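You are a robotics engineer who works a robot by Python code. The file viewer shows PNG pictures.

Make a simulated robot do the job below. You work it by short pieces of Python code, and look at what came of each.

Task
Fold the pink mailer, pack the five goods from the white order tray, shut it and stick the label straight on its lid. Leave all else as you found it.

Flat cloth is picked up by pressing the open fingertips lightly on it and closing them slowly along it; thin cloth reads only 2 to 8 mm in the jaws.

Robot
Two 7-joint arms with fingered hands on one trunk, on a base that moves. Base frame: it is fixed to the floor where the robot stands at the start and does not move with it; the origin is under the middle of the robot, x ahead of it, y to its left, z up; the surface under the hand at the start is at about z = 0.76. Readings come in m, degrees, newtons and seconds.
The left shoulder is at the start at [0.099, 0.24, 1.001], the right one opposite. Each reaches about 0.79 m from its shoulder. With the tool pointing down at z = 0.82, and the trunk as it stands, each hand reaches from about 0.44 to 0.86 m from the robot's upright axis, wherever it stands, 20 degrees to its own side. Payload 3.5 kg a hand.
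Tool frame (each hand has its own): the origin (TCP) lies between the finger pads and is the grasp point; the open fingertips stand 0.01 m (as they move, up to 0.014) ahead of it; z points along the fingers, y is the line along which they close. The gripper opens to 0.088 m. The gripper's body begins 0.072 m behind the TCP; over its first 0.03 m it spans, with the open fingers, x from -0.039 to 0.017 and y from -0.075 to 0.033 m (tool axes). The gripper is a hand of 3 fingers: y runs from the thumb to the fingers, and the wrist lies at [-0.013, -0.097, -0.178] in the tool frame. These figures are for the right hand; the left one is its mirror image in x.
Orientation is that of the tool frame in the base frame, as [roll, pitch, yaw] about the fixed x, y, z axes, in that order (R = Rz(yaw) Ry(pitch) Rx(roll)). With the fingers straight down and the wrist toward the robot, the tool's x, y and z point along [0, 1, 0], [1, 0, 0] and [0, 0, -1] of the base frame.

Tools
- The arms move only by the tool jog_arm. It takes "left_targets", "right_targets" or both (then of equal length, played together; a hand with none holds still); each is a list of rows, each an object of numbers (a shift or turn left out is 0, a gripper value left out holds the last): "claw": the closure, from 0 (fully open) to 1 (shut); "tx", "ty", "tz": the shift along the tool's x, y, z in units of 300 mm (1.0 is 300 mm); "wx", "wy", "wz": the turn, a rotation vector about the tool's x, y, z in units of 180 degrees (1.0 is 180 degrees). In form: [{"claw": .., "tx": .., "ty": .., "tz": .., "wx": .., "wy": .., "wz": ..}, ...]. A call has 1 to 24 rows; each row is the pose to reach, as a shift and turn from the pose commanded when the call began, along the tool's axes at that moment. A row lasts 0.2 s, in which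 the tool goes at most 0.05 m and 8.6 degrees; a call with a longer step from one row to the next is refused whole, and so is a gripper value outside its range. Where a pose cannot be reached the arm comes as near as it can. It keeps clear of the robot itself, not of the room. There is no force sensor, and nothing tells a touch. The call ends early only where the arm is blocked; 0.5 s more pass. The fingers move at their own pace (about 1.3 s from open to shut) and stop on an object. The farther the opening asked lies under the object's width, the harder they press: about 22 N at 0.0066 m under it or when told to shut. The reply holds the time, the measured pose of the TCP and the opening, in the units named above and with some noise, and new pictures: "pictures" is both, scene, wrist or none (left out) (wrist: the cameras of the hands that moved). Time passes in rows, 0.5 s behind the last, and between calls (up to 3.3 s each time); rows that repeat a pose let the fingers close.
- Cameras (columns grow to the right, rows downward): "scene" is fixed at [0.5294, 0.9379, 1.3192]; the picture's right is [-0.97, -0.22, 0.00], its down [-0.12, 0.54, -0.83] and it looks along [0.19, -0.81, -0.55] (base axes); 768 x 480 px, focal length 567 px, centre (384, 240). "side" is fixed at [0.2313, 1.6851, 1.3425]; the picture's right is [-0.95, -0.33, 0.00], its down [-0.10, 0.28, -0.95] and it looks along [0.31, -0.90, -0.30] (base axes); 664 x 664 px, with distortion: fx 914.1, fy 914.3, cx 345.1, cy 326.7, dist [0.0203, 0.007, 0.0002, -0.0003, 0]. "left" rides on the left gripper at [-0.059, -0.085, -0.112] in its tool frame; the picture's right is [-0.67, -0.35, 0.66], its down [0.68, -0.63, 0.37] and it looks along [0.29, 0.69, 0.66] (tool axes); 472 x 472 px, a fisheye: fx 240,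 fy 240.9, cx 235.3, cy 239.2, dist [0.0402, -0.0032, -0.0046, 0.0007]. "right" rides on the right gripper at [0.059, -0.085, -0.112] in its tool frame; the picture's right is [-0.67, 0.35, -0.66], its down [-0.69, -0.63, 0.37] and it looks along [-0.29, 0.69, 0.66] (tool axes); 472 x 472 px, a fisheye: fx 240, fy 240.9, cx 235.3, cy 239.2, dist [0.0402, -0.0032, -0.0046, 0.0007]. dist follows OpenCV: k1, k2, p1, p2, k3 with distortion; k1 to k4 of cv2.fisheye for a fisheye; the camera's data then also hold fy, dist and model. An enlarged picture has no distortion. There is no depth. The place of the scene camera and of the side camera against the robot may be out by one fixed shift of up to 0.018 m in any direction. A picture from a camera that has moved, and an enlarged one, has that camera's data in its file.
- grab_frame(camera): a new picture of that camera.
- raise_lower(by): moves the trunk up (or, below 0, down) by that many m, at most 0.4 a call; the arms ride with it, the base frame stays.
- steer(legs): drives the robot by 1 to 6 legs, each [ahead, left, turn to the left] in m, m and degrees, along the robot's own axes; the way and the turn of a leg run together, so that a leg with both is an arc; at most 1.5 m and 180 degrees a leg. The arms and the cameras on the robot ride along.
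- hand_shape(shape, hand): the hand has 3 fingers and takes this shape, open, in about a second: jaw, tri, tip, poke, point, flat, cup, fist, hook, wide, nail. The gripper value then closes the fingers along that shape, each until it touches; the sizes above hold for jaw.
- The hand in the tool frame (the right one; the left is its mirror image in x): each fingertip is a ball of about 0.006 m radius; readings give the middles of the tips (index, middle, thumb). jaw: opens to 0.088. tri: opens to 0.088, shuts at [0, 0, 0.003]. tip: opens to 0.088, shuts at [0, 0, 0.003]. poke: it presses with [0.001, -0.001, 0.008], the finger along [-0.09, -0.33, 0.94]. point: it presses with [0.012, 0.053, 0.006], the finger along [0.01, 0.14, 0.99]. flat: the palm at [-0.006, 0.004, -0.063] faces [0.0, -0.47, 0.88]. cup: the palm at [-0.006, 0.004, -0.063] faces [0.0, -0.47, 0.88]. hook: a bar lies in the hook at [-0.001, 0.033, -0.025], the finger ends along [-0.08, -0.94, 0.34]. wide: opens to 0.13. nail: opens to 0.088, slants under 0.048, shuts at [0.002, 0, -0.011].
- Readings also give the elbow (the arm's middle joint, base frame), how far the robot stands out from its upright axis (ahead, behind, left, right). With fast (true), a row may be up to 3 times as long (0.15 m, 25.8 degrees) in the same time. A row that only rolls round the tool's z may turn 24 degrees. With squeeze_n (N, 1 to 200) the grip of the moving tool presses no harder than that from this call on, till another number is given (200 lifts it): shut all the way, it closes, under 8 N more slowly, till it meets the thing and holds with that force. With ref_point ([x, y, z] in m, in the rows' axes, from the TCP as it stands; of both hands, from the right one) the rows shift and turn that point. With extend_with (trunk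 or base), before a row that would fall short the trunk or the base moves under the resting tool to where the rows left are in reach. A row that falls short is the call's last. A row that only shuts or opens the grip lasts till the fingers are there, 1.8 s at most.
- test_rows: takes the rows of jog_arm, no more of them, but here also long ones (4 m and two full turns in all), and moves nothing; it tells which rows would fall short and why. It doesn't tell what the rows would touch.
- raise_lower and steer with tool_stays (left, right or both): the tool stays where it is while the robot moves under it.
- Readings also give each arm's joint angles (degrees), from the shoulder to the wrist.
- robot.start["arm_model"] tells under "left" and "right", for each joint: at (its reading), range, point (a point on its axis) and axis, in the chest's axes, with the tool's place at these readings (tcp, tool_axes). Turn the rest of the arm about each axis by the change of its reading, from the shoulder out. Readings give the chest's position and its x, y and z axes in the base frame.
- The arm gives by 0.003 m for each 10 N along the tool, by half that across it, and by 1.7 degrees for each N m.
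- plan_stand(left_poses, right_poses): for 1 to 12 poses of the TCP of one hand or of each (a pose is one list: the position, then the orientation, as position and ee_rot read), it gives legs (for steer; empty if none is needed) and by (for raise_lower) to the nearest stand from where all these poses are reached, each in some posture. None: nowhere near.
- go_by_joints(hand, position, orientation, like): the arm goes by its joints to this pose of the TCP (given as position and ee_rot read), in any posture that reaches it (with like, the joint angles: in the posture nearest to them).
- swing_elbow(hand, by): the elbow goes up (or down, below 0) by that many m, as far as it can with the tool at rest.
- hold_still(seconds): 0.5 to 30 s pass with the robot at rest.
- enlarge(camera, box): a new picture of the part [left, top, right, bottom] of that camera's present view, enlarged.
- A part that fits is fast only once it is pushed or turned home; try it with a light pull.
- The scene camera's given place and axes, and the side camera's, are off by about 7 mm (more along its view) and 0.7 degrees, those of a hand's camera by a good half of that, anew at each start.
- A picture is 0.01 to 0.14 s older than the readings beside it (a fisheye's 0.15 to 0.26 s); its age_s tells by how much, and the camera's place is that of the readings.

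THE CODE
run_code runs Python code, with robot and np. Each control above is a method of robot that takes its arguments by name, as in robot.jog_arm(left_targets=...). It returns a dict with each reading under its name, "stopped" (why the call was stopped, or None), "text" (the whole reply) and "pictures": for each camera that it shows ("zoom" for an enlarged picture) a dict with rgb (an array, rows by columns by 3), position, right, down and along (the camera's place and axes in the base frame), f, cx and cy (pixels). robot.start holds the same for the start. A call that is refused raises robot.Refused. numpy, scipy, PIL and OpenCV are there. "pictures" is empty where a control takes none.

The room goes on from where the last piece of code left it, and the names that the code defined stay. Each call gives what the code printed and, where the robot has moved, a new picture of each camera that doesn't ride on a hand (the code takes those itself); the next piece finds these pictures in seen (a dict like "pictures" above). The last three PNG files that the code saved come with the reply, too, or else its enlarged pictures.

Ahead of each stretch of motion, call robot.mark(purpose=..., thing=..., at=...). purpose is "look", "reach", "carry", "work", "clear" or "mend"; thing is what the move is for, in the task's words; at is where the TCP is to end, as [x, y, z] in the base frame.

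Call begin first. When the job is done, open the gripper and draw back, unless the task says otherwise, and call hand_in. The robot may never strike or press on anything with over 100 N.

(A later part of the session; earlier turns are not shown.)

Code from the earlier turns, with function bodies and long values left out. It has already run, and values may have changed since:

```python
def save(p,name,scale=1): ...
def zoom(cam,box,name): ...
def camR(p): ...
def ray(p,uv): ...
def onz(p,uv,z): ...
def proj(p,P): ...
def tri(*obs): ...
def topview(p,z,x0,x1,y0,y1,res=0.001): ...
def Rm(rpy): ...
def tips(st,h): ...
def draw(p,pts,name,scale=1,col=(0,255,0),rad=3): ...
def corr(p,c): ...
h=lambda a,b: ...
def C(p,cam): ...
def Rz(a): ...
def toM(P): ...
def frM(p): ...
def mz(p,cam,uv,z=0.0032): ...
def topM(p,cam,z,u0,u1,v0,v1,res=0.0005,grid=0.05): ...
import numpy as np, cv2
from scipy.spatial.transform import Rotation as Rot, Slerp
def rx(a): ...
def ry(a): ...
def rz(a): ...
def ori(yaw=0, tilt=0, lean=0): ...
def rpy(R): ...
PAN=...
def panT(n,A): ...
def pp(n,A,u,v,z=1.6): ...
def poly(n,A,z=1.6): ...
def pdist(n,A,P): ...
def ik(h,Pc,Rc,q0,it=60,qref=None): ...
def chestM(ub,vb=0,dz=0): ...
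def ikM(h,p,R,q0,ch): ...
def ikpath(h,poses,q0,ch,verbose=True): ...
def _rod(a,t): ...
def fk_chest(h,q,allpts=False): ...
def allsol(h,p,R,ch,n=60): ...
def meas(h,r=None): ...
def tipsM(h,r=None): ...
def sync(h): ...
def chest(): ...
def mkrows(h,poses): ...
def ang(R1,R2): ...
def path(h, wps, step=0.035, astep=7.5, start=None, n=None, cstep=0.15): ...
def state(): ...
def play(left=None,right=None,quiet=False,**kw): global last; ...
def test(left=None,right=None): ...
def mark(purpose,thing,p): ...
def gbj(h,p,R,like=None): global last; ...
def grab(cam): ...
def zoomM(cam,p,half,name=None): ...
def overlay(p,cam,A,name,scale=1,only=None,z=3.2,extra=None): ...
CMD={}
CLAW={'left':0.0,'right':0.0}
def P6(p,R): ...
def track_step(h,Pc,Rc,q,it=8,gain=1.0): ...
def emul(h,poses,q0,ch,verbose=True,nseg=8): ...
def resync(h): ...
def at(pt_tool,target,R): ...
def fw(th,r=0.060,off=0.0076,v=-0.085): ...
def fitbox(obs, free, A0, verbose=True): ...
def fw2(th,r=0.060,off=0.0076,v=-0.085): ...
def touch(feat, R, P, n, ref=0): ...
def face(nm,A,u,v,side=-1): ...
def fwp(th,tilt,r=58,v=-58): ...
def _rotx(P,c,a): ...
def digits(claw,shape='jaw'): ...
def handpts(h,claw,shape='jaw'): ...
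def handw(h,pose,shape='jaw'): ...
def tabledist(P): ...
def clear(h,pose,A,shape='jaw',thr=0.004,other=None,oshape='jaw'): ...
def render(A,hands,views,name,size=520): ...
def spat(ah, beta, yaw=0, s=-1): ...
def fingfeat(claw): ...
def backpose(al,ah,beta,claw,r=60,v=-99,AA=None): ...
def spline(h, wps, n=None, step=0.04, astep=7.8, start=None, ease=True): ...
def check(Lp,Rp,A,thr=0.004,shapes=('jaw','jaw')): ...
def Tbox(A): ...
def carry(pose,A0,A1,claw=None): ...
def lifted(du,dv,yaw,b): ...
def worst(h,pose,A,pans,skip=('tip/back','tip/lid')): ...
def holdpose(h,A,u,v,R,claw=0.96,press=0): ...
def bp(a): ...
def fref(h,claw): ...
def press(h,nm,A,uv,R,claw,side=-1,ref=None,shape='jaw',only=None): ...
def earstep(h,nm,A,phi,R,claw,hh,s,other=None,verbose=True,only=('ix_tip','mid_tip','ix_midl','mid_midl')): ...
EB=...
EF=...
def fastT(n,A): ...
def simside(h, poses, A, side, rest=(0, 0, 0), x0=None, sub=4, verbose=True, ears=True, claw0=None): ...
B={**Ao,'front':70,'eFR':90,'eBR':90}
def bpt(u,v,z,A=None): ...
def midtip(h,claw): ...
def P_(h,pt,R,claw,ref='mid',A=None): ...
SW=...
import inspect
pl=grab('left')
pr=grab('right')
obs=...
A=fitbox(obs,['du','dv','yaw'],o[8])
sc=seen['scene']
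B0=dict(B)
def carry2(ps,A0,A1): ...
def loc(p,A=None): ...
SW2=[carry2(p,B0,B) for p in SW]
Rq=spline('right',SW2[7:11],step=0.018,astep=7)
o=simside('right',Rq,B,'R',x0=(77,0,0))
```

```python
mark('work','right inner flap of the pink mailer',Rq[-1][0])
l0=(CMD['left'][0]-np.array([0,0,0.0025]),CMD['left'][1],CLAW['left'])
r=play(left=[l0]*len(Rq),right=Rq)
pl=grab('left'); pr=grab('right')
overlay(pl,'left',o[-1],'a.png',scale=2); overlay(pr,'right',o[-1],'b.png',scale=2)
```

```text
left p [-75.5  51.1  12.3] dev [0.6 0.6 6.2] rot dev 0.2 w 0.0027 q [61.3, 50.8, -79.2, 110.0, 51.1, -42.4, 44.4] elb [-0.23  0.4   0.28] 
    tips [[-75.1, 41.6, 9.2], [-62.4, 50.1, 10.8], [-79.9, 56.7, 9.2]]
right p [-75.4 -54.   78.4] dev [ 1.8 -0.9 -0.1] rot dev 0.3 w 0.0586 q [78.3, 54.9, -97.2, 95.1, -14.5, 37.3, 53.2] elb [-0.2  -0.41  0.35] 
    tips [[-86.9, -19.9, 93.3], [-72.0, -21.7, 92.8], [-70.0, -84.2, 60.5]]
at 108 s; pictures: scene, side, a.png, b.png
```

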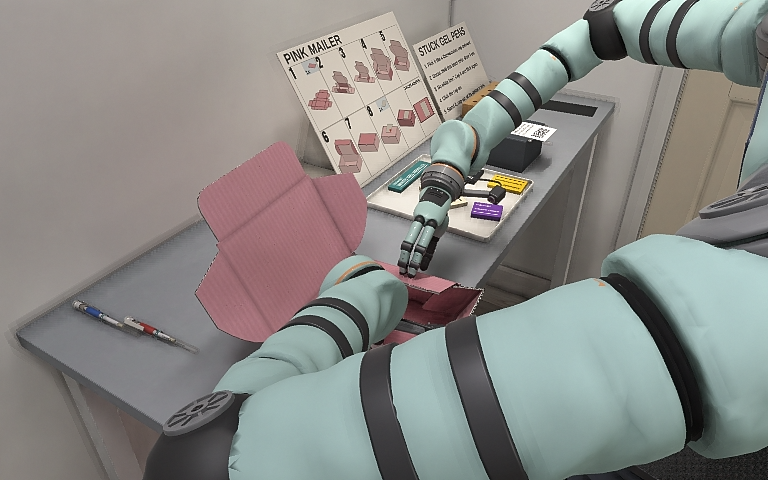

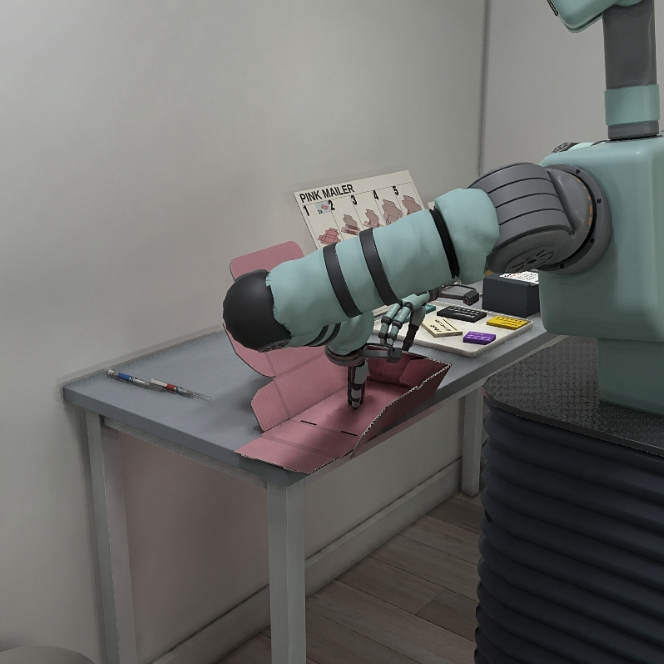

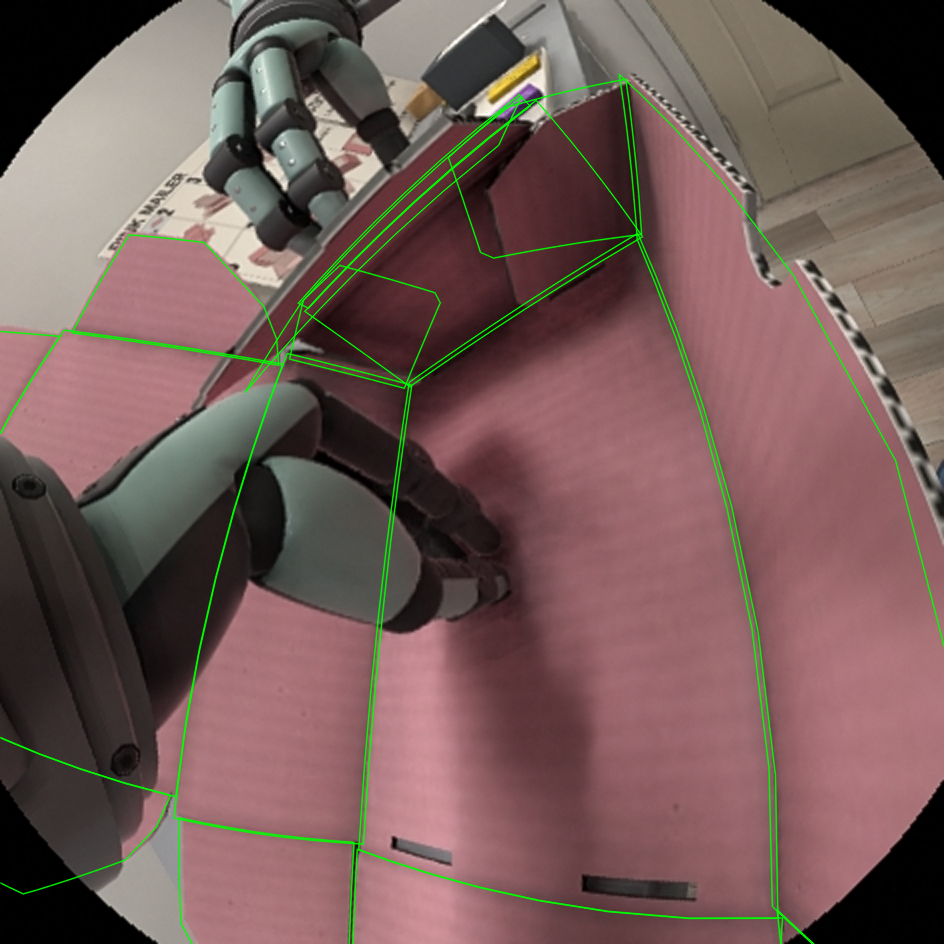

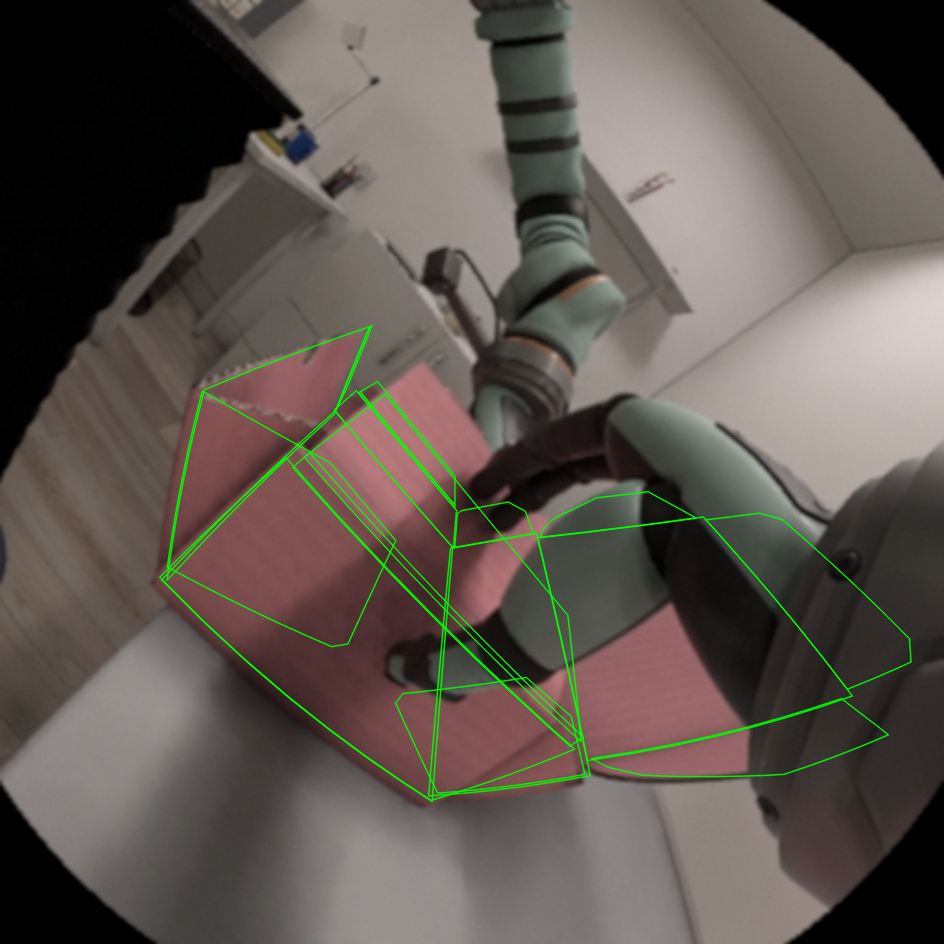

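```python
zoom('left',[90,0,350,260],'a.png')
zoomM('scene',(-0.07,-0.05,0.06),70,'b.png')
zoomM('side',(-0.07,-0.05,0.06),70,'c.png')
```

```text
at 108 s; pictures: a.png, b.png, c.png
```

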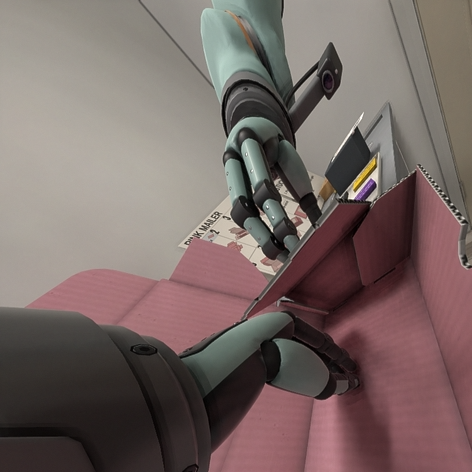

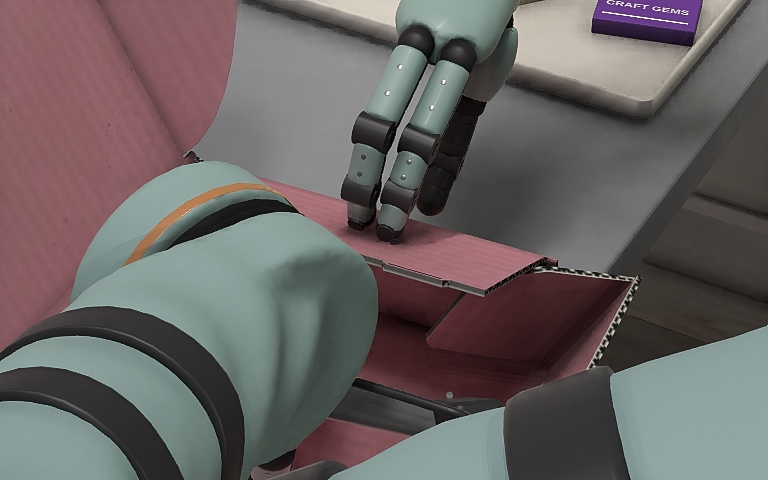

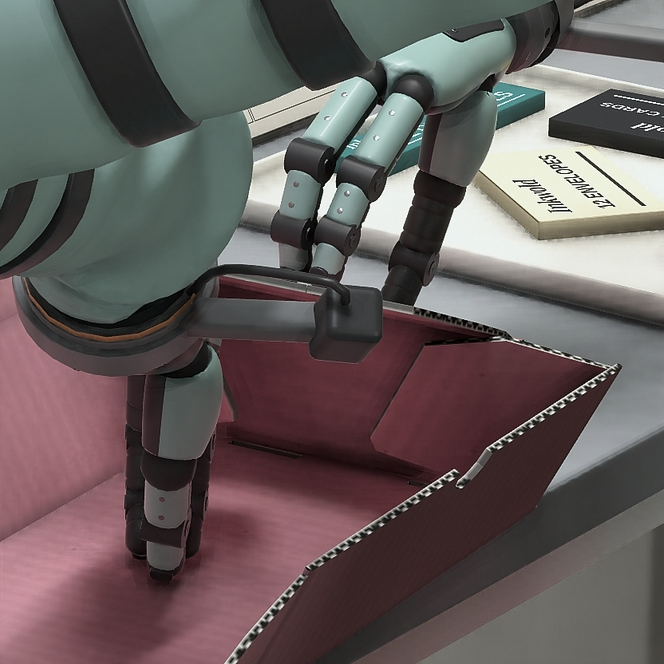

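```python
def oridec(R):
    return np.round(R[:,1],2),np.round(R[:,2],2)
for nm,Ls in(('EB',EB),('EF',EF)):
    for i,p in enumerate(Ls):
        try: print(nm,i,np.round(loc(p[0],B0)),round(p[2],2),*oridec(rz(-B0['yaw'])@p[1]))
        except Exception as e: print(nm,i,p)
print(PAN)
```

```text
EB 0 [85199. 70123. 78000.] 0.5 [0.99 0.09 0.13] [ 0.03  0.69 -0.72]
EB 1 [109207.  89913. 100000.] 0.6 [0.97 0.13 0.2 ] [ 0.07  0.64 -0.76]
EB 2 [133214. 109703. 122000.] 0.75 [0.95 0.07 0.3 ] [ 0.23  0.51 -0.83]
EB 3 [157221. 129494. 144000.] 0.87 [0.93 0.01 0.36] [ 0.33  0.34 -0.88]
EB 4 [174681. 143886. 160000.] 0.9 [ 0.93 -0.03  0.37] [ 0.36  0.21 -0.91]
EB 5 [187776. 154681. 172000.] 0.9 [ 0.93 -0.07  0.37] [ 0.37  0.16 -0.91]
EF 0 [-17377. -14435. -16000.] 0.9 [0.01 0.99 0.11] [ 0.58  0.09 -0.81]
EF 1 [16451. 13452. 15000.] 0.9 [-0.06  0.97  0.22] [ 0.55  0.21 -0.81]
EF 2 [54645. 44936. 50000.] 0.9 [-0.1   0.89  0.44] [ 0.37  0.44 -0.82]
EF 3 [92838. 76420. 85000.] 0.9 [0.04 0.81 0.59] [ 0.09  0.58 -0.81]
EF 4 [125575. 103407. 115000.] 0.9 [0.2  0.85 0.49] [-0.17  0.52 -0.84]
EF 5 [158313. 130393. 145000.] 0.9 [0.19 0.95 0.27] [-0.37  0.32 -0.87]
EF 6 [185594. 152882. 170000.] 0.9 [0.08 0.99 0.09] [-0.45  0.12 -0.89]
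{'base': (None, None, None, [(-70, -110.5), (70, -110.5), (70, 110.5), (-70, 110.5)]), 'front': ('base', (-70, 0), (0, 1), [(-70, -108), (-70, 108), (-138.5, 108), (-138.5, -108)]), 'back': ('base', (70, 0), (0, -1), [(70, -108), (139, -108), (139, 108), (70, 108)]), 'lid': ('back', (139, 0), (0, -1), [(139, -100), (275.5, -100), (275.5, 100), (139, 100)]), 'tuck': ('lid', (275.5, 0), (0, -1), [(275.5, -95), (325, -93), (338, -77), (338, 77), (325, 93), (275.5, 95)]), 'eFL': ('front', (0, 107.5), (1, 0), [(-73.5, 107.5), (-73.5, 169), (-77.5, 173.5), (-120.7, 173.5), (-134, 149), (-137, 107.5)]), 'eBL': ('back', (0, 107.5), (1, 0), [(73.5, 107.5), (73.5, 169), (77.5, 173.5), (120.7, 173.5), (134, 149), (137, 107.5)]), 'wingL': ('lid', (0, 100), (1, 0), [(141, 100), (145, 113), (156, 129), (199, 159), (247.5, 159), (269, 100)]), 'sideL': ('base', (0, 110.5), (1, 0), [(-71, 110.5), (71, 110.5), (71, 180.5), (-71, 180.5)]), 'spineL': ('sideL', (0, 180.5), (1, 0), [(-68, 180.5), (68, 180.5), (68, 186.5), (-68, 186.5)]), 'rollL': ('spineL', (0, 186.5), (1, 0), [(-68, 186.5), (68, 186.5), (64, 253), (-64, 253)]), 'eFR': ('front', (0, -107.5), (-1, 0), [(-73.5, -107.5), (-73.5, -169), (-77.5, -173.5), (-120.7, -173.5), (-134, -149), (-137, -107.5)]), 'eBR': ('back', (0, -107.5), (-1, 0), [(73.5, -107.5), (73.5, -169), (77.5, -173.5), (120.7, -173.5), (134, -149), (137, -107.5)]), 'wingR': ('lid', (0, -100), (-1, 0), [(141, -100), (145, -113), (156, -129), (199, -159), (247.5, -159), (269, -100)]), 'sideR': ('base', (0, -110.5), (-1, 0), [(-71, -110.5), (71, -110.5), (71, -180.5), (-71, -180.5)]), 'spineR': ('sideR', (0, -180.5), (-1, 0), [(-68, -180.5), (68, -180.5), (68, -186.5), (-68, -186.5)]), 'rollR': ('spineR', (0, -186.5), (-1, 0), [(-68, -186.5), (68, -186.5), (64, -253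), (-64, -253)])}
at 108 s; pictures: none, as the robot has not moved
```

```python
for nm,Ls in(('EB',EB),('EF',EF)):
    for i,p in enumerate(Ls): print(nm,i,p[0],p[2:],*oridec(rz(-B0['yaw'])@p[1]))
obs=[(pl,'left',h(583,882),'base',(-22.5,104.5,3.2)),(pl,'left',h(696,894),'base',(-51.5,104.5,3.2)),(pl,'left',h(392,842),'base',(51.5,104.5,3.2)),(pl,'left',h(451,858),'base',(22.5,104.5,3.2)),
(pl,'left',h(551,297),'base',(-22.5,-104.5,3.2)),(pl,'left',h(606,265),'base',(-51.5,-104.5,3.2))]
A=fitbox(obs,['du','dv','yaw'],B)
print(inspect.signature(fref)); 
for c in (0,0.3,0.6,0.9,1): print(c,{k:np.round(v,1).tolist() for k,v in digits(c).items()})
n,P,r=handpts('right',0.5); print(sorted(set(n)),len(n))
```

```text
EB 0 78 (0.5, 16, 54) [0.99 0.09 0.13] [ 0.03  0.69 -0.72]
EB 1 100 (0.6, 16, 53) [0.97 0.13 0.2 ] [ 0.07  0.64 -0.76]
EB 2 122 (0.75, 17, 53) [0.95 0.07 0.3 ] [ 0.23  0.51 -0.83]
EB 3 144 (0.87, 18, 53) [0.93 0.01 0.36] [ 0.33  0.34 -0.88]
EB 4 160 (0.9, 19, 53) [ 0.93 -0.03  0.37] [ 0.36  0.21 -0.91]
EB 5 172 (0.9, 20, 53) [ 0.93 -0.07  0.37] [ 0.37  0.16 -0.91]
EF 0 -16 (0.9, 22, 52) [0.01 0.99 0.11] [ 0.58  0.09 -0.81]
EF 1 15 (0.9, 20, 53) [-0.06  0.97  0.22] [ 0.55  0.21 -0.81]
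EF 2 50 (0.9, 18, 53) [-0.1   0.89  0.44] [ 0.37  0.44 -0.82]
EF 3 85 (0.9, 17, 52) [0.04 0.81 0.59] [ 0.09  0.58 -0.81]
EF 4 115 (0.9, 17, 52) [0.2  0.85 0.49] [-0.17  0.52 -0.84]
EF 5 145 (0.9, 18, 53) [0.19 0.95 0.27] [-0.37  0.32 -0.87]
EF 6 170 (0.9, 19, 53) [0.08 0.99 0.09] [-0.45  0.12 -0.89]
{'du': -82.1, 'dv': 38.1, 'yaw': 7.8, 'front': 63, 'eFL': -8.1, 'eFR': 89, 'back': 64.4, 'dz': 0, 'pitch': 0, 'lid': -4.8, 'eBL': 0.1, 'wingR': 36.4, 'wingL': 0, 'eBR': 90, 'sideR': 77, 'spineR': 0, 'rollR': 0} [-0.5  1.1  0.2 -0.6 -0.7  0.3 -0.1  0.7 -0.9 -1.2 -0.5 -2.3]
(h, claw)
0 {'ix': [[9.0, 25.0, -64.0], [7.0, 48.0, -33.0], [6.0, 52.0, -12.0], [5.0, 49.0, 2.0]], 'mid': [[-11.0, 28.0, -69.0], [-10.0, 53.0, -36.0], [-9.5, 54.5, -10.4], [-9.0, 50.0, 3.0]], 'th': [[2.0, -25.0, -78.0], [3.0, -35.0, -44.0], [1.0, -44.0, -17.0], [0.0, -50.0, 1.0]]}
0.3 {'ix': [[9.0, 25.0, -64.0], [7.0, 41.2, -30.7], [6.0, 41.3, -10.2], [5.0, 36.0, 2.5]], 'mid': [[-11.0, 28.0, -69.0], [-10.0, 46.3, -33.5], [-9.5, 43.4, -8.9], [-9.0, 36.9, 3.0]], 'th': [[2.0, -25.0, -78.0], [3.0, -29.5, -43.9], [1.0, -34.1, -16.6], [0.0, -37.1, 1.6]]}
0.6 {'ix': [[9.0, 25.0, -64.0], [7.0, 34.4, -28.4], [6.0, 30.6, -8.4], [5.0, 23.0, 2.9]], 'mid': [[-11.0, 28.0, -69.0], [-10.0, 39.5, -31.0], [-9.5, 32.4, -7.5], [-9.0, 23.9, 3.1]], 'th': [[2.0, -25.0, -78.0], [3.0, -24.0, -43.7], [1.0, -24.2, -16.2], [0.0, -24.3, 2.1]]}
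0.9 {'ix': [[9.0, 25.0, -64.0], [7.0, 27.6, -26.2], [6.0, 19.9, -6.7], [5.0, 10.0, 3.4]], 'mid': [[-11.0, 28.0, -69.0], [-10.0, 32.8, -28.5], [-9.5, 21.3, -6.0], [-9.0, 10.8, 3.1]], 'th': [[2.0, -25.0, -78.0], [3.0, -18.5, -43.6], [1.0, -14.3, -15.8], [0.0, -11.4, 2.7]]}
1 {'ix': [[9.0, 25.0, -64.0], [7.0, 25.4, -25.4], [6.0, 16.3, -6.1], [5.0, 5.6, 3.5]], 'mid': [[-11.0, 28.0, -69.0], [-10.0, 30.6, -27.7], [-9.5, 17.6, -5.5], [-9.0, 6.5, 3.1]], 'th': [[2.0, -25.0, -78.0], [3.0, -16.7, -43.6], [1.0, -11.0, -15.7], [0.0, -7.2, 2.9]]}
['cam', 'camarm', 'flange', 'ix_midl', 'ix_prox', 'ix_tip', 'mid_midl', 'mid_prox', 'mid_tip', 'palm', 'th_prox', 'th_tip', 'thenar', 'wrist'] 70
at 108 s; pictures: none, as the robot has not moved
```

```python
B.update(du=-81.8,dv=38.2,yaw=7.9,sideR=48,spineR=22,rollR=25,eFR=90,eBR=90)
def mkR(y,z,A=None):
    z=np.array(z,float); z/=np.linalg.norm(z); y=np.array(y,float); y-=z*(y@z); y/=np.linalg.norm(y)
    return rz((A or B)['yaw'])@np.array([np.cross(y,z),y,z]).T
def mirR(R,A0,A1=None):
    Rl=rz(-A0['yaw'])@R; return rz((A1 or B)['yaw'])@np.diag([1,-1,1.])@Rl@np.diag([-1,1,1.])
RH=holdpose('right',B,5,-25,ori(75,8),0.97,0.005)
print(RH[0],clear('right',RH,B,thr=0.012))
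EBL=[(-18,mkR([1,0,0.1],[-0.05,-0.75,-0.66]),0.4,24,54),(10,mkR([1,0,0.1],[-0.05,-0.75,-0.66]),0.4,20,54),(45,mkR([1,0,0.1],[0,-0.73,-0.68]),0.42,17,54)]+[(p[0],mirR(p[1],B0))+tuple(p[2:]) for p in EB]
WB=[]
for phi,R,c,hh,s in EBL:
    A={**B,'back':68}
    ps=earstep('left','eBL',A,phi,R,c,hh,s,other=RH); WB.append(ps)
    print('     wide',{k:v for k,v in clear('left',ps,{**A,'eBL':phi},thr=0.015,other=RH).items() if not k.endswith('eBL')},' wall 85:',{k:v for k,v in clear('left',ps,{**A,'back':85,'eBL':phi},thr=0.01).items() if 'wing' in k or 'lid' in k})
EFL=[(p[0],mirR(p[1],B0))+tuple(p[2:]) for p in EF]
WF=[]
for phi,R,c,hh,s in EFL:
    A={**B,'front':68,'eBL':90}
    ps=earstep('left','eFL',A,phi,R,c,hh,s,other=RH); WF.append(ps)
    print('     wide',{k:v for k,v in clear('left',ps,{**A,'eFL':phi},thr=0.015,other=RH).items() if not k.endswith('eFL')})
```

```text
[-0.0753  0.012   0.0087] {'ix_midl/base': 7, 'ix_tip/base': -3, 'mid_midl/base': 7, 'mid_tip/base': -3, 'th_prox/base': 11, 'th_tip/base': -5, 'wrist/rollR': -8, 'ix_midl/table': 10, 'ix_tip/table': 0, 'mid_midl/table': 10, 'mid_tip/table': 1, 'th_tip/table': -2}
-18 [-0.028  0.205  0.015] ix_midl (53.0, 70.5) {'ix_prox/eBL': 0, 'th_tip/sideL': 3, 'mid_tip/table': 1}
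     wide {'th_prox/sideL': 14, 'th_tip/sideL': 3, 'ix_tip/table': 11, 'mid_midl/table': 7, 'mid_tip/table': 1, 'th_tip/table': 6}  wall 85: {}
10 [-0.058  0.209  0.022] ix_tip (25.0, 50.5) {'ix_prox/eBL': 4}
     wide {'mid_tip/sideL': 8, 'th_tip/sideL': 11, 'th_tip/spineL': 15, 'mid_midl/table': 14, 'mid_tip/table': 8, 'th_tip/table': 14}  wall 85: {}
45 [-0.085  0.196  0.03 ] ix_tip (21.0, 52.5) {}
     wide {'mid_tip/sideL': 14}  wall 85: {}
78 [-0.099  0.172  0.035] ix_tip (20.0, 56.5) {}
     wide {}  wall 85: {}
100 [-0.095  0.151  0.036] ix_tip (19.0, 57.5) {}
     wide {}  wall 85: {}
122 [-0.082  0.129  0.035] ix_tip (19.0, 58.5) {}
     wide {}  wall 85: {}
144 [-0.064  0.111  0.032] ix_midl (33.0, 57.5) {}
     wide {}  wall 85: {}
160 [-0.05   0.103  0.029] ix_midl (34.0, 58.5) {}
     wide {'th_tip/base': 13}  wall 85: {'mid_prox/lid': 7, 'mid_midl/lid': 7}
172 [-0.039  0.099  0.026] mid_midl (33.0, 43.5) {}
     wide {'th_tip/base': 10, 'ix_midl/back': 8, 'ix_tip/back': 10, 'mid_prox/back': 13, 'mid_midl/back': 6, 'mid_tip/back': 8, 'th_tip/table': 13}  wall 85: {'ix_prox/lid': 4, 'ix_midl/lid': 5, 'mid_prox/lid': 1, 'mid_midl/lid': 2}
-16 [-0.211  0.186  0.012] mid_tip (24.0, 50.5) {}
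     wide {}
15 [-0.187  0.199  0.019] mid_midl (33.0, 46.5) {'mid_prox/eFL': 2}
     wide {'ix_tip/sideL': 13, 'mid_tip/sideL': 14, 'th_tip/sideL': 8, 'th_tip/spineL': 10, 'th_tip/rollL': 10}
50 [-0.156  0.196  0.026] mid_midl (56.0, 55.5) {'mid_prox/eFL': 0}
     wide {'th_tip/sideL': 10, 'th_tip/spineL': 11, 'th_tip/rollL': 13}
85 [-0.132  0.167  0.033] mid_midl (28.0, 63.5) {}
     wide {'th_tip/sideL': 14}
115 [-0.128  0.139  0.035] ix_midl (32.0, 55.5) {}
     wide {}
145 [-0.135  0.113  0.034] ix_tip (23.0, 50.5) {}
     wide {}
170 [-0.149  0.098  0.03 ] ix_tip (24.0, 51.5) {}
     wide {'mid_tip/base': 15, 'ix_tip/front': 9, 'th_tip/front': 10}
at 108 s; pictures: none, as the robot has not moved
```

```python
A={**B,'back':65}
for phi,R,c,hh,s in [(-14,mkR([0.95,-0.05,-0.3],[-0.2,-0.78,-0.58]),0.4,33,54),(12,mkR([0.97,-0.05,-0.2],[-0.13,-0.76,-0.62]),0.4,25,54),(45,mkR([1,-0.05,-0.03],[-0.05,-0.73,-0.68]),0.43,19,54)]:
    ps=earstep('left','eBL',A,phi,R,c,hh,s,other=RH)
    print('     wide',{k:v for k,v in clear('left',ps,{**A,'eBL':phi},thr=0.012).items()})
ch=chest()
for yaw in(60,75,90,105):
  for tilt in(0,6):
    for v in(-5,-20):
        H=holdpose('right',B,5,v,ori(yaw,tilt),0.97,0.005)
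        c={k:x for k,x in clear('right',H,B,thr=0.02).items() if not k.endswith(('base','table'))}
        mo=min([min([x for k,x in clear('left',w,B,thr=0.05,other=H).items() if 'hand' in k.lower() or 'other' in k.lower()]+[50]) for w in WB[3:]+WF])
        print(yaw,tilt,v,c,mo)
print(clear('left',WB[-1],B,thr=0.05,other=RH))
```

```text
-14 [-0.031  0.207  0.035] ix_tip (38.0, 49.5) {}
     wide {'ix_prox/eBL': 7, 'ix_midl/eBL': 1, 'ix_tip/eBL': 0, 'mid_midl/eBL': 4, 'mid_tip/eBL': 1, 'mid_tip/table': 11}
12 [-0.056  0.207  0.034] ix_tip (30.0, 50.5) {}
     wide {'ix_prox/eBL': 7, 'ix_midl/eBL': 4, 'ix_tip/eBL': 0, 'mid_midl/eBL': 12, 'mid_tip/eBL': 6, 'mid_tip/sideL': 12}
45 [-0.083  0.196  0.035] ix_tip (24.0, 52.5) {}
     wide {'ix_midl/eBL': 6, 'ix_tip/eBL': 0, 'mid_tip/eBL': 10}
60 0 -5 {} 50
60 0 -20 {} 50
60 6 -5 {} 50
60 6 -20 {'flange/eFR': 18, 'wrist/rollR': 10} 50
75 0 -5 {} 50
75 0 -20 {'wrist/rollR': 19} 50
75 6 -5 {'wrist/rollR': 14} 50
75 6 -20 {'wrist/rollR': 2} 50
90 0 -5 {} 50
90 0 -20 {'wrist/rollR': 17} 50
90 6 -5 {'wrist/rollR': 11} 50
90 6 -20 {'wrist/rollR': -1, 'cam/rollR': 13} 50
105 0 -5 {} 50
105 0 -20 {'wrist/rollR': 19, 'cam/rollR': 7} 50
105 6 -5 {'cam/eFR': 20, 'wrist/rollR': 14, 'cam/rollR': 9} 50
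105 6 -20 {'flange/eBR': 17, 'wrist/rollR': 1, 'cam/rollR': -6, 'camarm/rollR': 12} 50
{'ix_midl/base': 30, 'ix_tip/base': 18, 'mid_midl/base': 27, 'mid_tip/base': 16, 'th_prox/base': 24, 'th_tip/base': 10, 'flange/front': 40, 'wrist/front': 30, 'cam/front': 33, 'camarm/front': 47, 'ix_prox/back': 19, 'ix_midl/back': 11, 'ix_tip/back': 11, 'mid_prox/back': 16, 'mid_midl/back': 8, 'mid_tip/back': 9, 'th_prox/back': 39, 'th_tip/back': 25, 'ix_prox/lid': 24, 'ix_midl/lid': 24, 'ix_tip/lid': 40, 'mid_prox/lid': 20, 'mid_midl/lid': 20, 'mid_tip/lid': 41, 'flange/eFL': 44, 'wrist/eFL': 34, 'mid_prox/eBL': 36, 'mid_midl/eBL': 37, 'mid_tip/eBL': 40, 'ix_prox/wingL': 50, 'ix_midl/wingL': 50, 'mid_prox/wingL': 34, 'mid_midl/wingL': 34, 'mid_midl/sideL': 49, 'mid_tip/sideL': 46, 'ix_midl/table': 33, 'ix_tip/table': 21, 'mid_midl/table': 30, 'mid_tip/table': 19, 'th_prox/table': 27, 'th_tip/table': 13}
at 108 s; pictures: none, as the robot has not moved
```

```python
def hh_dist(l,r):
    n1,P1,r1=handw('left',l); n2,P2,r2=handw('right',r); D=np.linalg.norm(P1[:,None]-P2[None],axis=2)-r1[:,None]-r2[None]; i,j=np.unravel_index(D.argmin(),D.shape); return round(D.min()*1000),n1[i],n2[j]
def L2M(u,v,z,A=None): return bpt(u,v,z,A=A)
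def off(ps,d,claw=None): return (ps[0]+np.array(d,float)/1000,ps[1],ps[2] if claw is None else claw)
def offl(ps,d,claw=None,A=None): return (ps[0]+rz((A or B)['yaw'])@np.array(d,float)/1000,ps[1],ps[2] if claw is None else claw)
def offt(ps,d,claw=None): return (ps[0]+ps[1]@np.array(d,float)/1000,ps[1],ps[2] if claw is None else claw)
def cur(hn): return (CMD[hn][0].copy(),CMD[hn][1].copy(),CLAW[hn])
def chk(Lp,Rp,A,thr=0.006,skip=()):
    Lp=Lp or [cur('left')]; Rp=Rp or [cur('right')]
    for i in range(max(len(Lp),len(Rp))):
        l=Lp[min(i,len(Lp)-1)]; r=Rp[min(i,len(Rp)-1)]; AA=A[min(i,len(A)-1)] if isinstance(A,list) else A
        def red(c):
            o={}
            for k,x in c.items():
                a,b=k.split('/') if '/' in k else (k,k)
                if b in skip: continue
                if b not in o or x<o[b][1]: o[b]=(a,x)
            return ' '.join('%s:%s %d'%(b,a,x) for b,(a,x) in o.items())
        d=hh_dist(l,r)
        print(i,'L',np.round(loc(l[0],AA)).astype(int),red(clear('left',l,AA,thr=thr)) if i<len(Lp) else '','| R',np.round(loc(r[0],AA)).astype(int),red(clear('right',r,AA,thr=thr)) if i<len(Rp) else '','|',d if d[0]<30 else '')
RH=holdpose('right',B,5,-8,ori(85,0),0.97,0.0055)
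r0=cur('right'); Rv=ori(88,10)
Rp=spline('right',[(L2M(-9,-112,105),r0[1],0.36),(L2M(-6,-112,145),Rv,0.5),(L2M(0,-55,130),ori(86,3),0.8),(L2M(5,-12,50),RH[1],0.97),off(RH,(0,0,12)),RH],step=0.035)
print(len(Rp))
A={**B,'back':65}
WB=[earstep('left','eBL',A if phi<30 else {**A,'back':68},phi,R,c,hh,s,verbose=False) for phi,R,c,hh,s in [(-14,mkR([0.95,-0.05,-0.3],[-0.2,-0.78,-0.58]),0.4,33,54),(12,mkR([0.97,-0.05,-0.2],[-0.13,-0.76,-0.62]),0.4,25,54),(45,mkR([1,-0.05,-0.03],[-0.05,-0.73,-0.68]),0.43,19,54)]+EBL[3:]]
l0=cur('left'); sl=Slerp([0,1],Rot.from_matrix([l0[1],WB[0][1]]))
Lp=[l0]*3+spline('left',[(L2M(5,30,35),sl(0.1).as_matrix(),0.95),(L2M(15,130,65),sl(0.5).as_matrix(),0.7),(L2M(45,205,65),sl(0.85).as_matrix(),0.45),offt(WB[0],(0,0,-42)),WB[0]],step=0.04)
print(len(Lp))
chk(Lp,Rp,B,0.008)
test(left=Lp,right=Rp+[Rp[-1]]*(len(Lp)-len(Rp)))
for w in WB+WF: print(hh_dist(w,RH),end='')
```

```text
10
15
0 L [ 7 11  6] base:ix_tip -6 table:th_tip -4 | R [  -9 -112  105] rollR:th_prox -8 | 
1 L [ 7 11  6] base:ix_tip -6 table:th_tip -4 | R [  -8 -112  124] rollR:th_prox -3 | 
2 L [ 7 11  6] base:ix_tip -6 table:th_tip -4 | R [  -6 -112  139] rollR:th_tip 5 | 
3 L [ 5 28 34]  | R [  -6 -112  145]  | 
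4 L [ 6 49 45]  | R [ -3 -87 140]  | 
5 L [ 8 72 55]  | R [  0 -55 130]  | 
6 L [11 96 61]  | R [  2 -35 109]  | 
7 L [ 14 120  65]  | R [  5 -18  75]  | 
8 L [ 17 142  65]  | R [  5 -11  41]  | 
9 L [ 24 168  65]  | R [  3 -10   8] base:ix_tip -5 table:ix_tip -2 | 
10 L [ 33 192  65]  | R [  3 -10   8]  | 
11 L [ 42 204  65]  | R [  3 -10   8]  | 
12 L [ 61 201  64]  | R [  3 -10   8]  | 
13 L [ 81 192  59]  | R [  3 -10   8]  | 
14 L [ 73 160  35]  | R [  3 -10   8]  | 
every row is in reach
left fingertips at the last pose, as now bent (base frame): [[0.76, 0.519, 0.792], [0.76, 0.528, 0.78], [0.747, 0.526, 0.793]]
right fingertips at the last pose, as now bent (base frame): [[0.66, 0.41, 0.765], [0.671, 0.4, 0.765], [0.633, 0.342, 0.766]]
(129, 'th_tip', 'mid_prox')(131, 'th_tip', 'mid_prox')(121, 'ix_tip', 'mid_prox')(95, 'ix_tip', 'mid_prox')(73, 'ix_tip', 'mid_prox')(51, 'ix_tip', 'mid_prox')(36, 'ix_tip', 'mid_prox')(28, 'th_prox', 'mid_prox')(23, 'thenar', 'mid_prox')(151, 'mid_midl', 'ix_prox')(145, 'mid_midl', 'ix_prox')(128, 'mid_midl', 'ix_prox')(93, 'mid_midl', 'ix_prox')(63, 'mid_midl', 'ix_prox')(32, 'mid_prox', 'ix_prox')(22, 'mid_prox', 'ix_prox')
at 108 s; pictures: scene, side
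```

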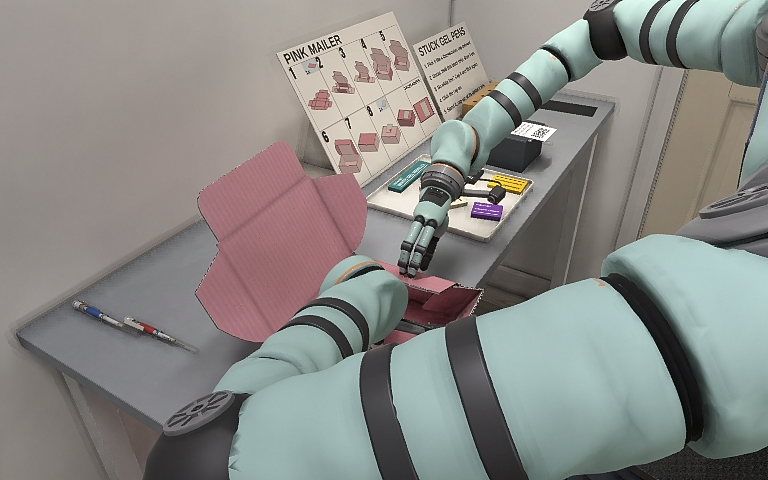

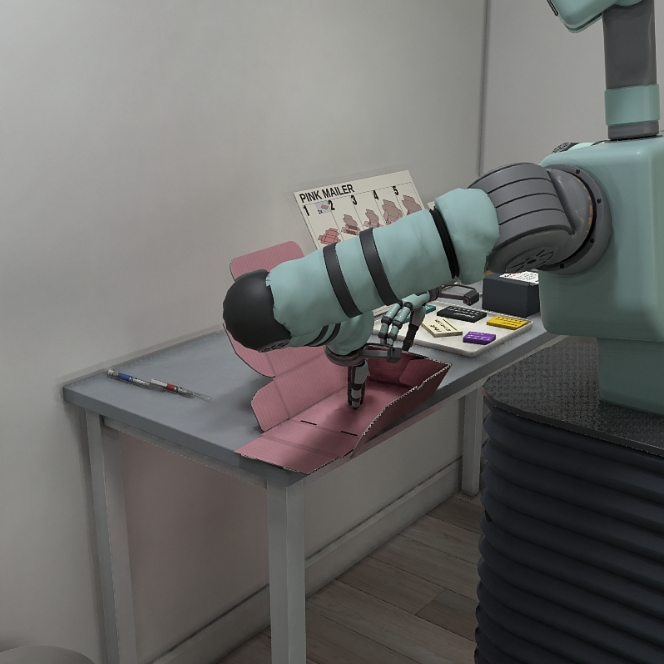

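```python
Rp=spline('right',[(L2M(-9,-113,110),r0[1],0.36),(L2M(-6,-110,153),Rv,0.5),(L2M(0,-55,138),ori(86,3),0.8),(L2M(5,-12,55),RH[1],0.97),off(RH,(0,0,16))],step=0.033)+[off(RH,(0,0,5)),RH]
Lp=[l0]*3+spline('left',[(L2M(5,30,35),sl(0.1).as_matrix(),0.95),(L2M(15,130,65),sl(0.5).as_matrix(),0.7),(L2M(45,205,65),sl(0.85).as_matrix(),0.45),offt(WB[0],(0,0,-42))],step=0.04)
print(len(Lp),len(Rp))
n=max(len(Lp),len(Rp)); pad=lambda P,n:P+[P[-1]]*(n-len(P))
mark('reach','back-left ear of the pink mailer',Lp[-1][0])
r=play(left=pad(Lp,n),right=pad(Rp,n))
pl=grab('left'); pr=grab('right')
overlay(pl,'left',B,'a.png',scale=2); overlay(pr,'right',B,'b.png',scale=2); overlay(grab('scene'),'scene',B,'c.png',scale=2)
```

```text
14 12
left p [-28.  242.4  56.3] dev [-0.4  1.9 -3.4] rot dev 0.2 w 0.0525 q [47.2, 77.4, -69.4, 99.2, 128.5, -16.9, 28.8] elb [-0.32  0.5   0.33] 
    tips [[3.9, 239.6, 48.7], [-0.3, 248.6, 38.0], [-60.4, 236.6, 63.9]]
right p [-74.7  28.7  10.9] dev [ 2.6 -0.3  3.2] rot dev 0.2 w 0.0024 q [103.8, 24.8, -126.3, 90.0, -4.8, 4.9, 98.0] elb [-0.14 -0.24  0.41] 
    tips [[-80.2, 35.3, 7.5], [-65.1, 35.1, 7.9], [-75.3, 23.5, 8.7]]
at 112 s; pictures: scene, side, a.png, b.png, c.png
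```

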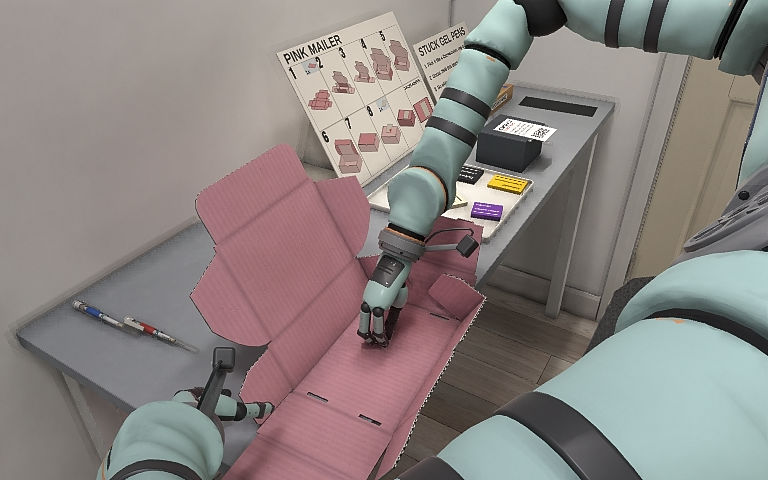

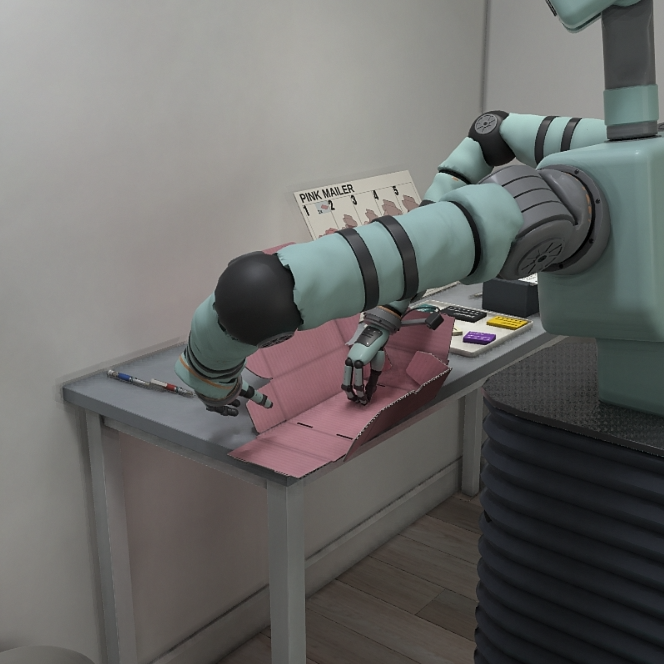

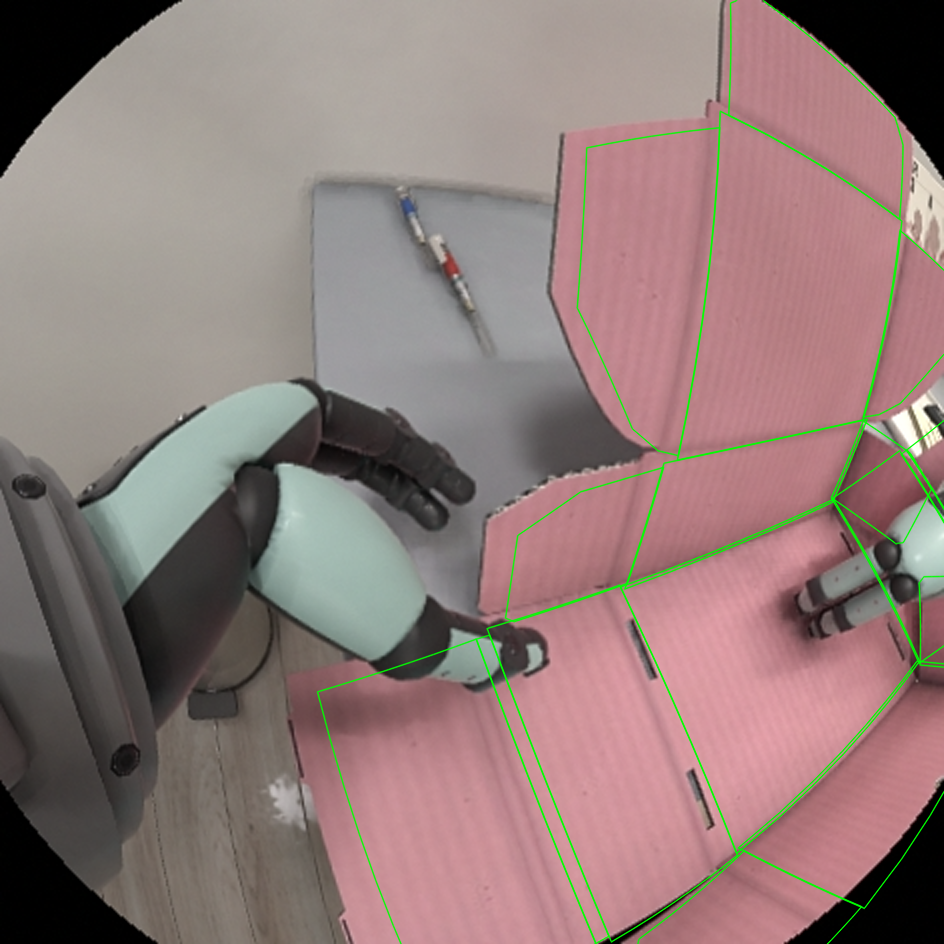

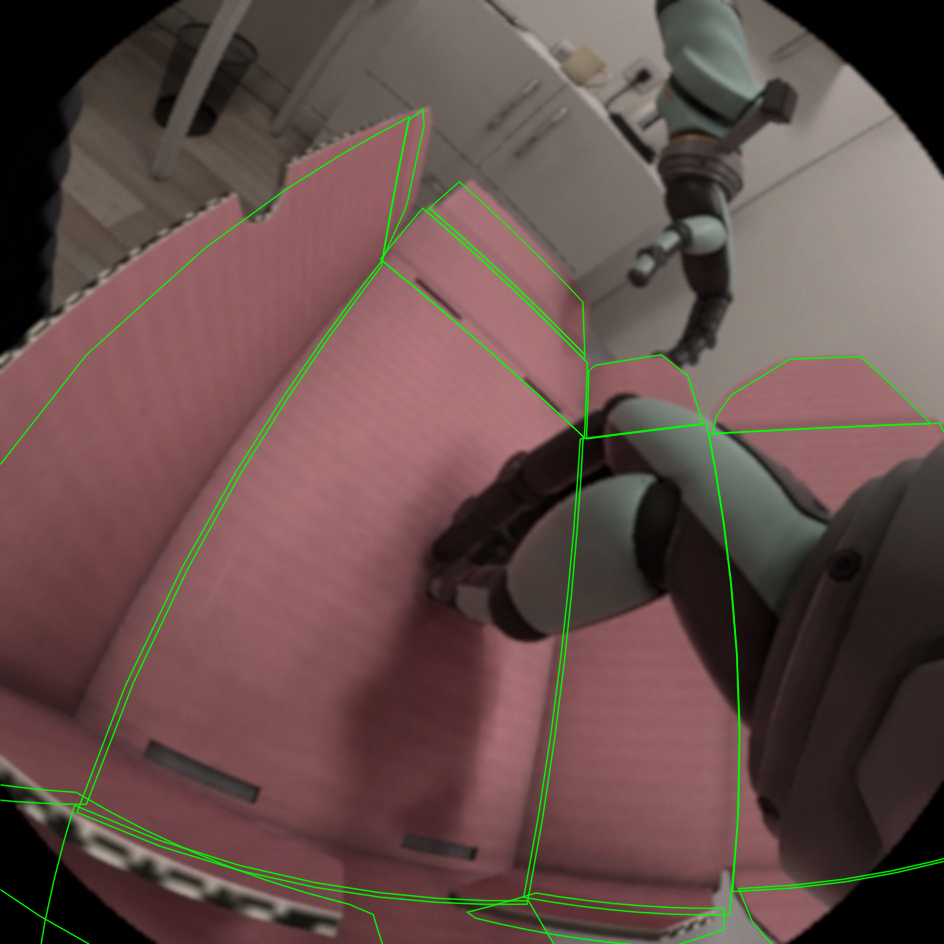

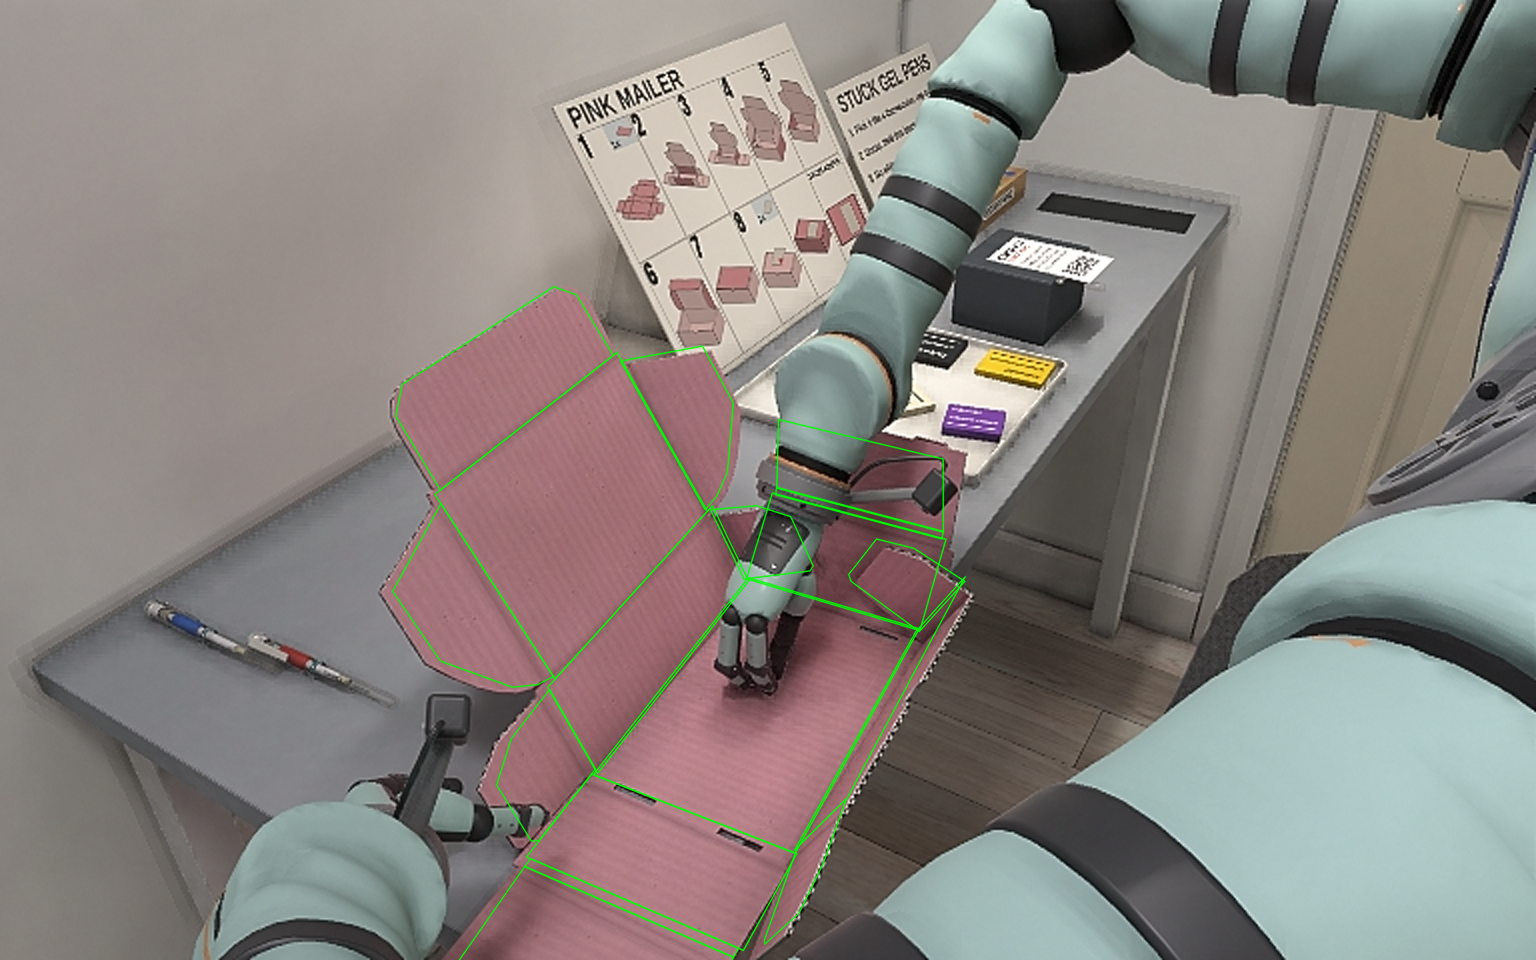

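```python
sc=grab('scene')
def slot(p,cam,side,fb,a,b,z=3.2):
    # a = outer end (near wall), b = inner end ; 2x pixel coords
    sg=1 if side=='L' else -1; t=-1 if fb=='F' else 1
    return [(p,cam,h(*a),'base',(t*51.5,sg*104.5,z)),(p,cam,h(*b),'base',(t*22.5,sg*104.5,z))]
oS=slot(sc,'scene','L','B',(616,787),(656,801))+slot(sc,'scene','L','F',(761,847),(718,831))+slot(sc,'scene','R','F',(898,639),(860,628))
oL=slot(pl,'left','L','B',(633,620),(653,679))+slot(pl,'left','L','F',(711,828),(691,771))+slot(pl,'left','R','B',(843,533),(855,555))+slot(pl,'left','R','F',(904,658),(889,627))
oR=slot(pr,'right','L','F',(417,279),(461,316))+slot(pr,'right','L','B',(560,410),(524,378))+slot(pr,'right','R','F',(147,749),(258,795))+slot(pr,'right','R','B',(476,854),(403,842))
for o_ in(oS,oL,oR): 
    A=fitbox(o_,['du','dv','yaw'],B,verbose=False); print(A['du'],A['dv'],A['yaw'])
A=fitbox(oS+oL+oR,['du','dv','yaw'],B)
A=fitbox([(sc,'scene',h(966,453),'rollR',(-64,-253,1.6)),(sc,'scene',h(955,537),'spineR',(-68,-183,1.6)),(sc,'scene',h(972,596),'front',(-138.5,-108,1.6)),(sc,'scene',h(380,594),'wingL',(247.5,159,1.6)),(sc,'scene',h(479,790),'eBL',(120.7,173.5,1.6)),(sc,'scene',h(850,582),'eFR',(-120.7,-173.5,1.6))],['sideR','rollR','front','back','lid','eFR'],A)
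overlay(pl,'left',A,'a.png',scale=2); overlay(sc,'scene',A,'c.png',scale=2)
```

```text
-87.6 47.5 5.4
-86.2 48.9 6.0
-87.8 49.8 5.5
{'du': -87.5, 'dv': 49.3, 'yaw': 5.5, 'front': 63, 'eFL': -8.1, 'eFR': 90, 'back': 64.4, 'dz': 0, 'pitch': 0, 'lid': -4.8, 'eBL': 0.1, 'wingR': 36.4, 'wingL': 0, 'eBR': 90, 'sideR': 48, 'spineR': 22, 'rollR': 25} [-1.   0.2 -1.3  1.7 -0.7  1.9 -0.6  0.6 -1.1  0.6 -0.4 -0.  -1.5  1.5  0.5  0.9 -0.3 -0.  -0.7  0.2 -0.3  0.3  3.1  6.7  0.2  0.9 -0.3 -1.6  0.1 -0.7  0.4
  0.7  0.7  0.7  0.6 -0.8 -0.6  0.9 -0.2  2.   1.1  1.4  0.8  0.3]
{'du': -87.5, 'dv': 49.3, 'yaw': 5.5, 'front': 68.5, 'eFL': -8.1, 'eFR': 117.4, 'back': 62.3, 'dz': 0, 'pitch': 0, 'lid': -1.3, 'eBL': 0.1, 'wingR': 36.4, 'wingL': 0, 'eBR': 90, 'sideR': 50.0, 'spineR': 22, 'rollR': -7.9} [ 0.1  0.5 -3.   5.8 -4.6 -3.8  0.1  0.4 -0.   0.9  6.4 -0.2]
at 112 s; pictures: a.png, c.png
```

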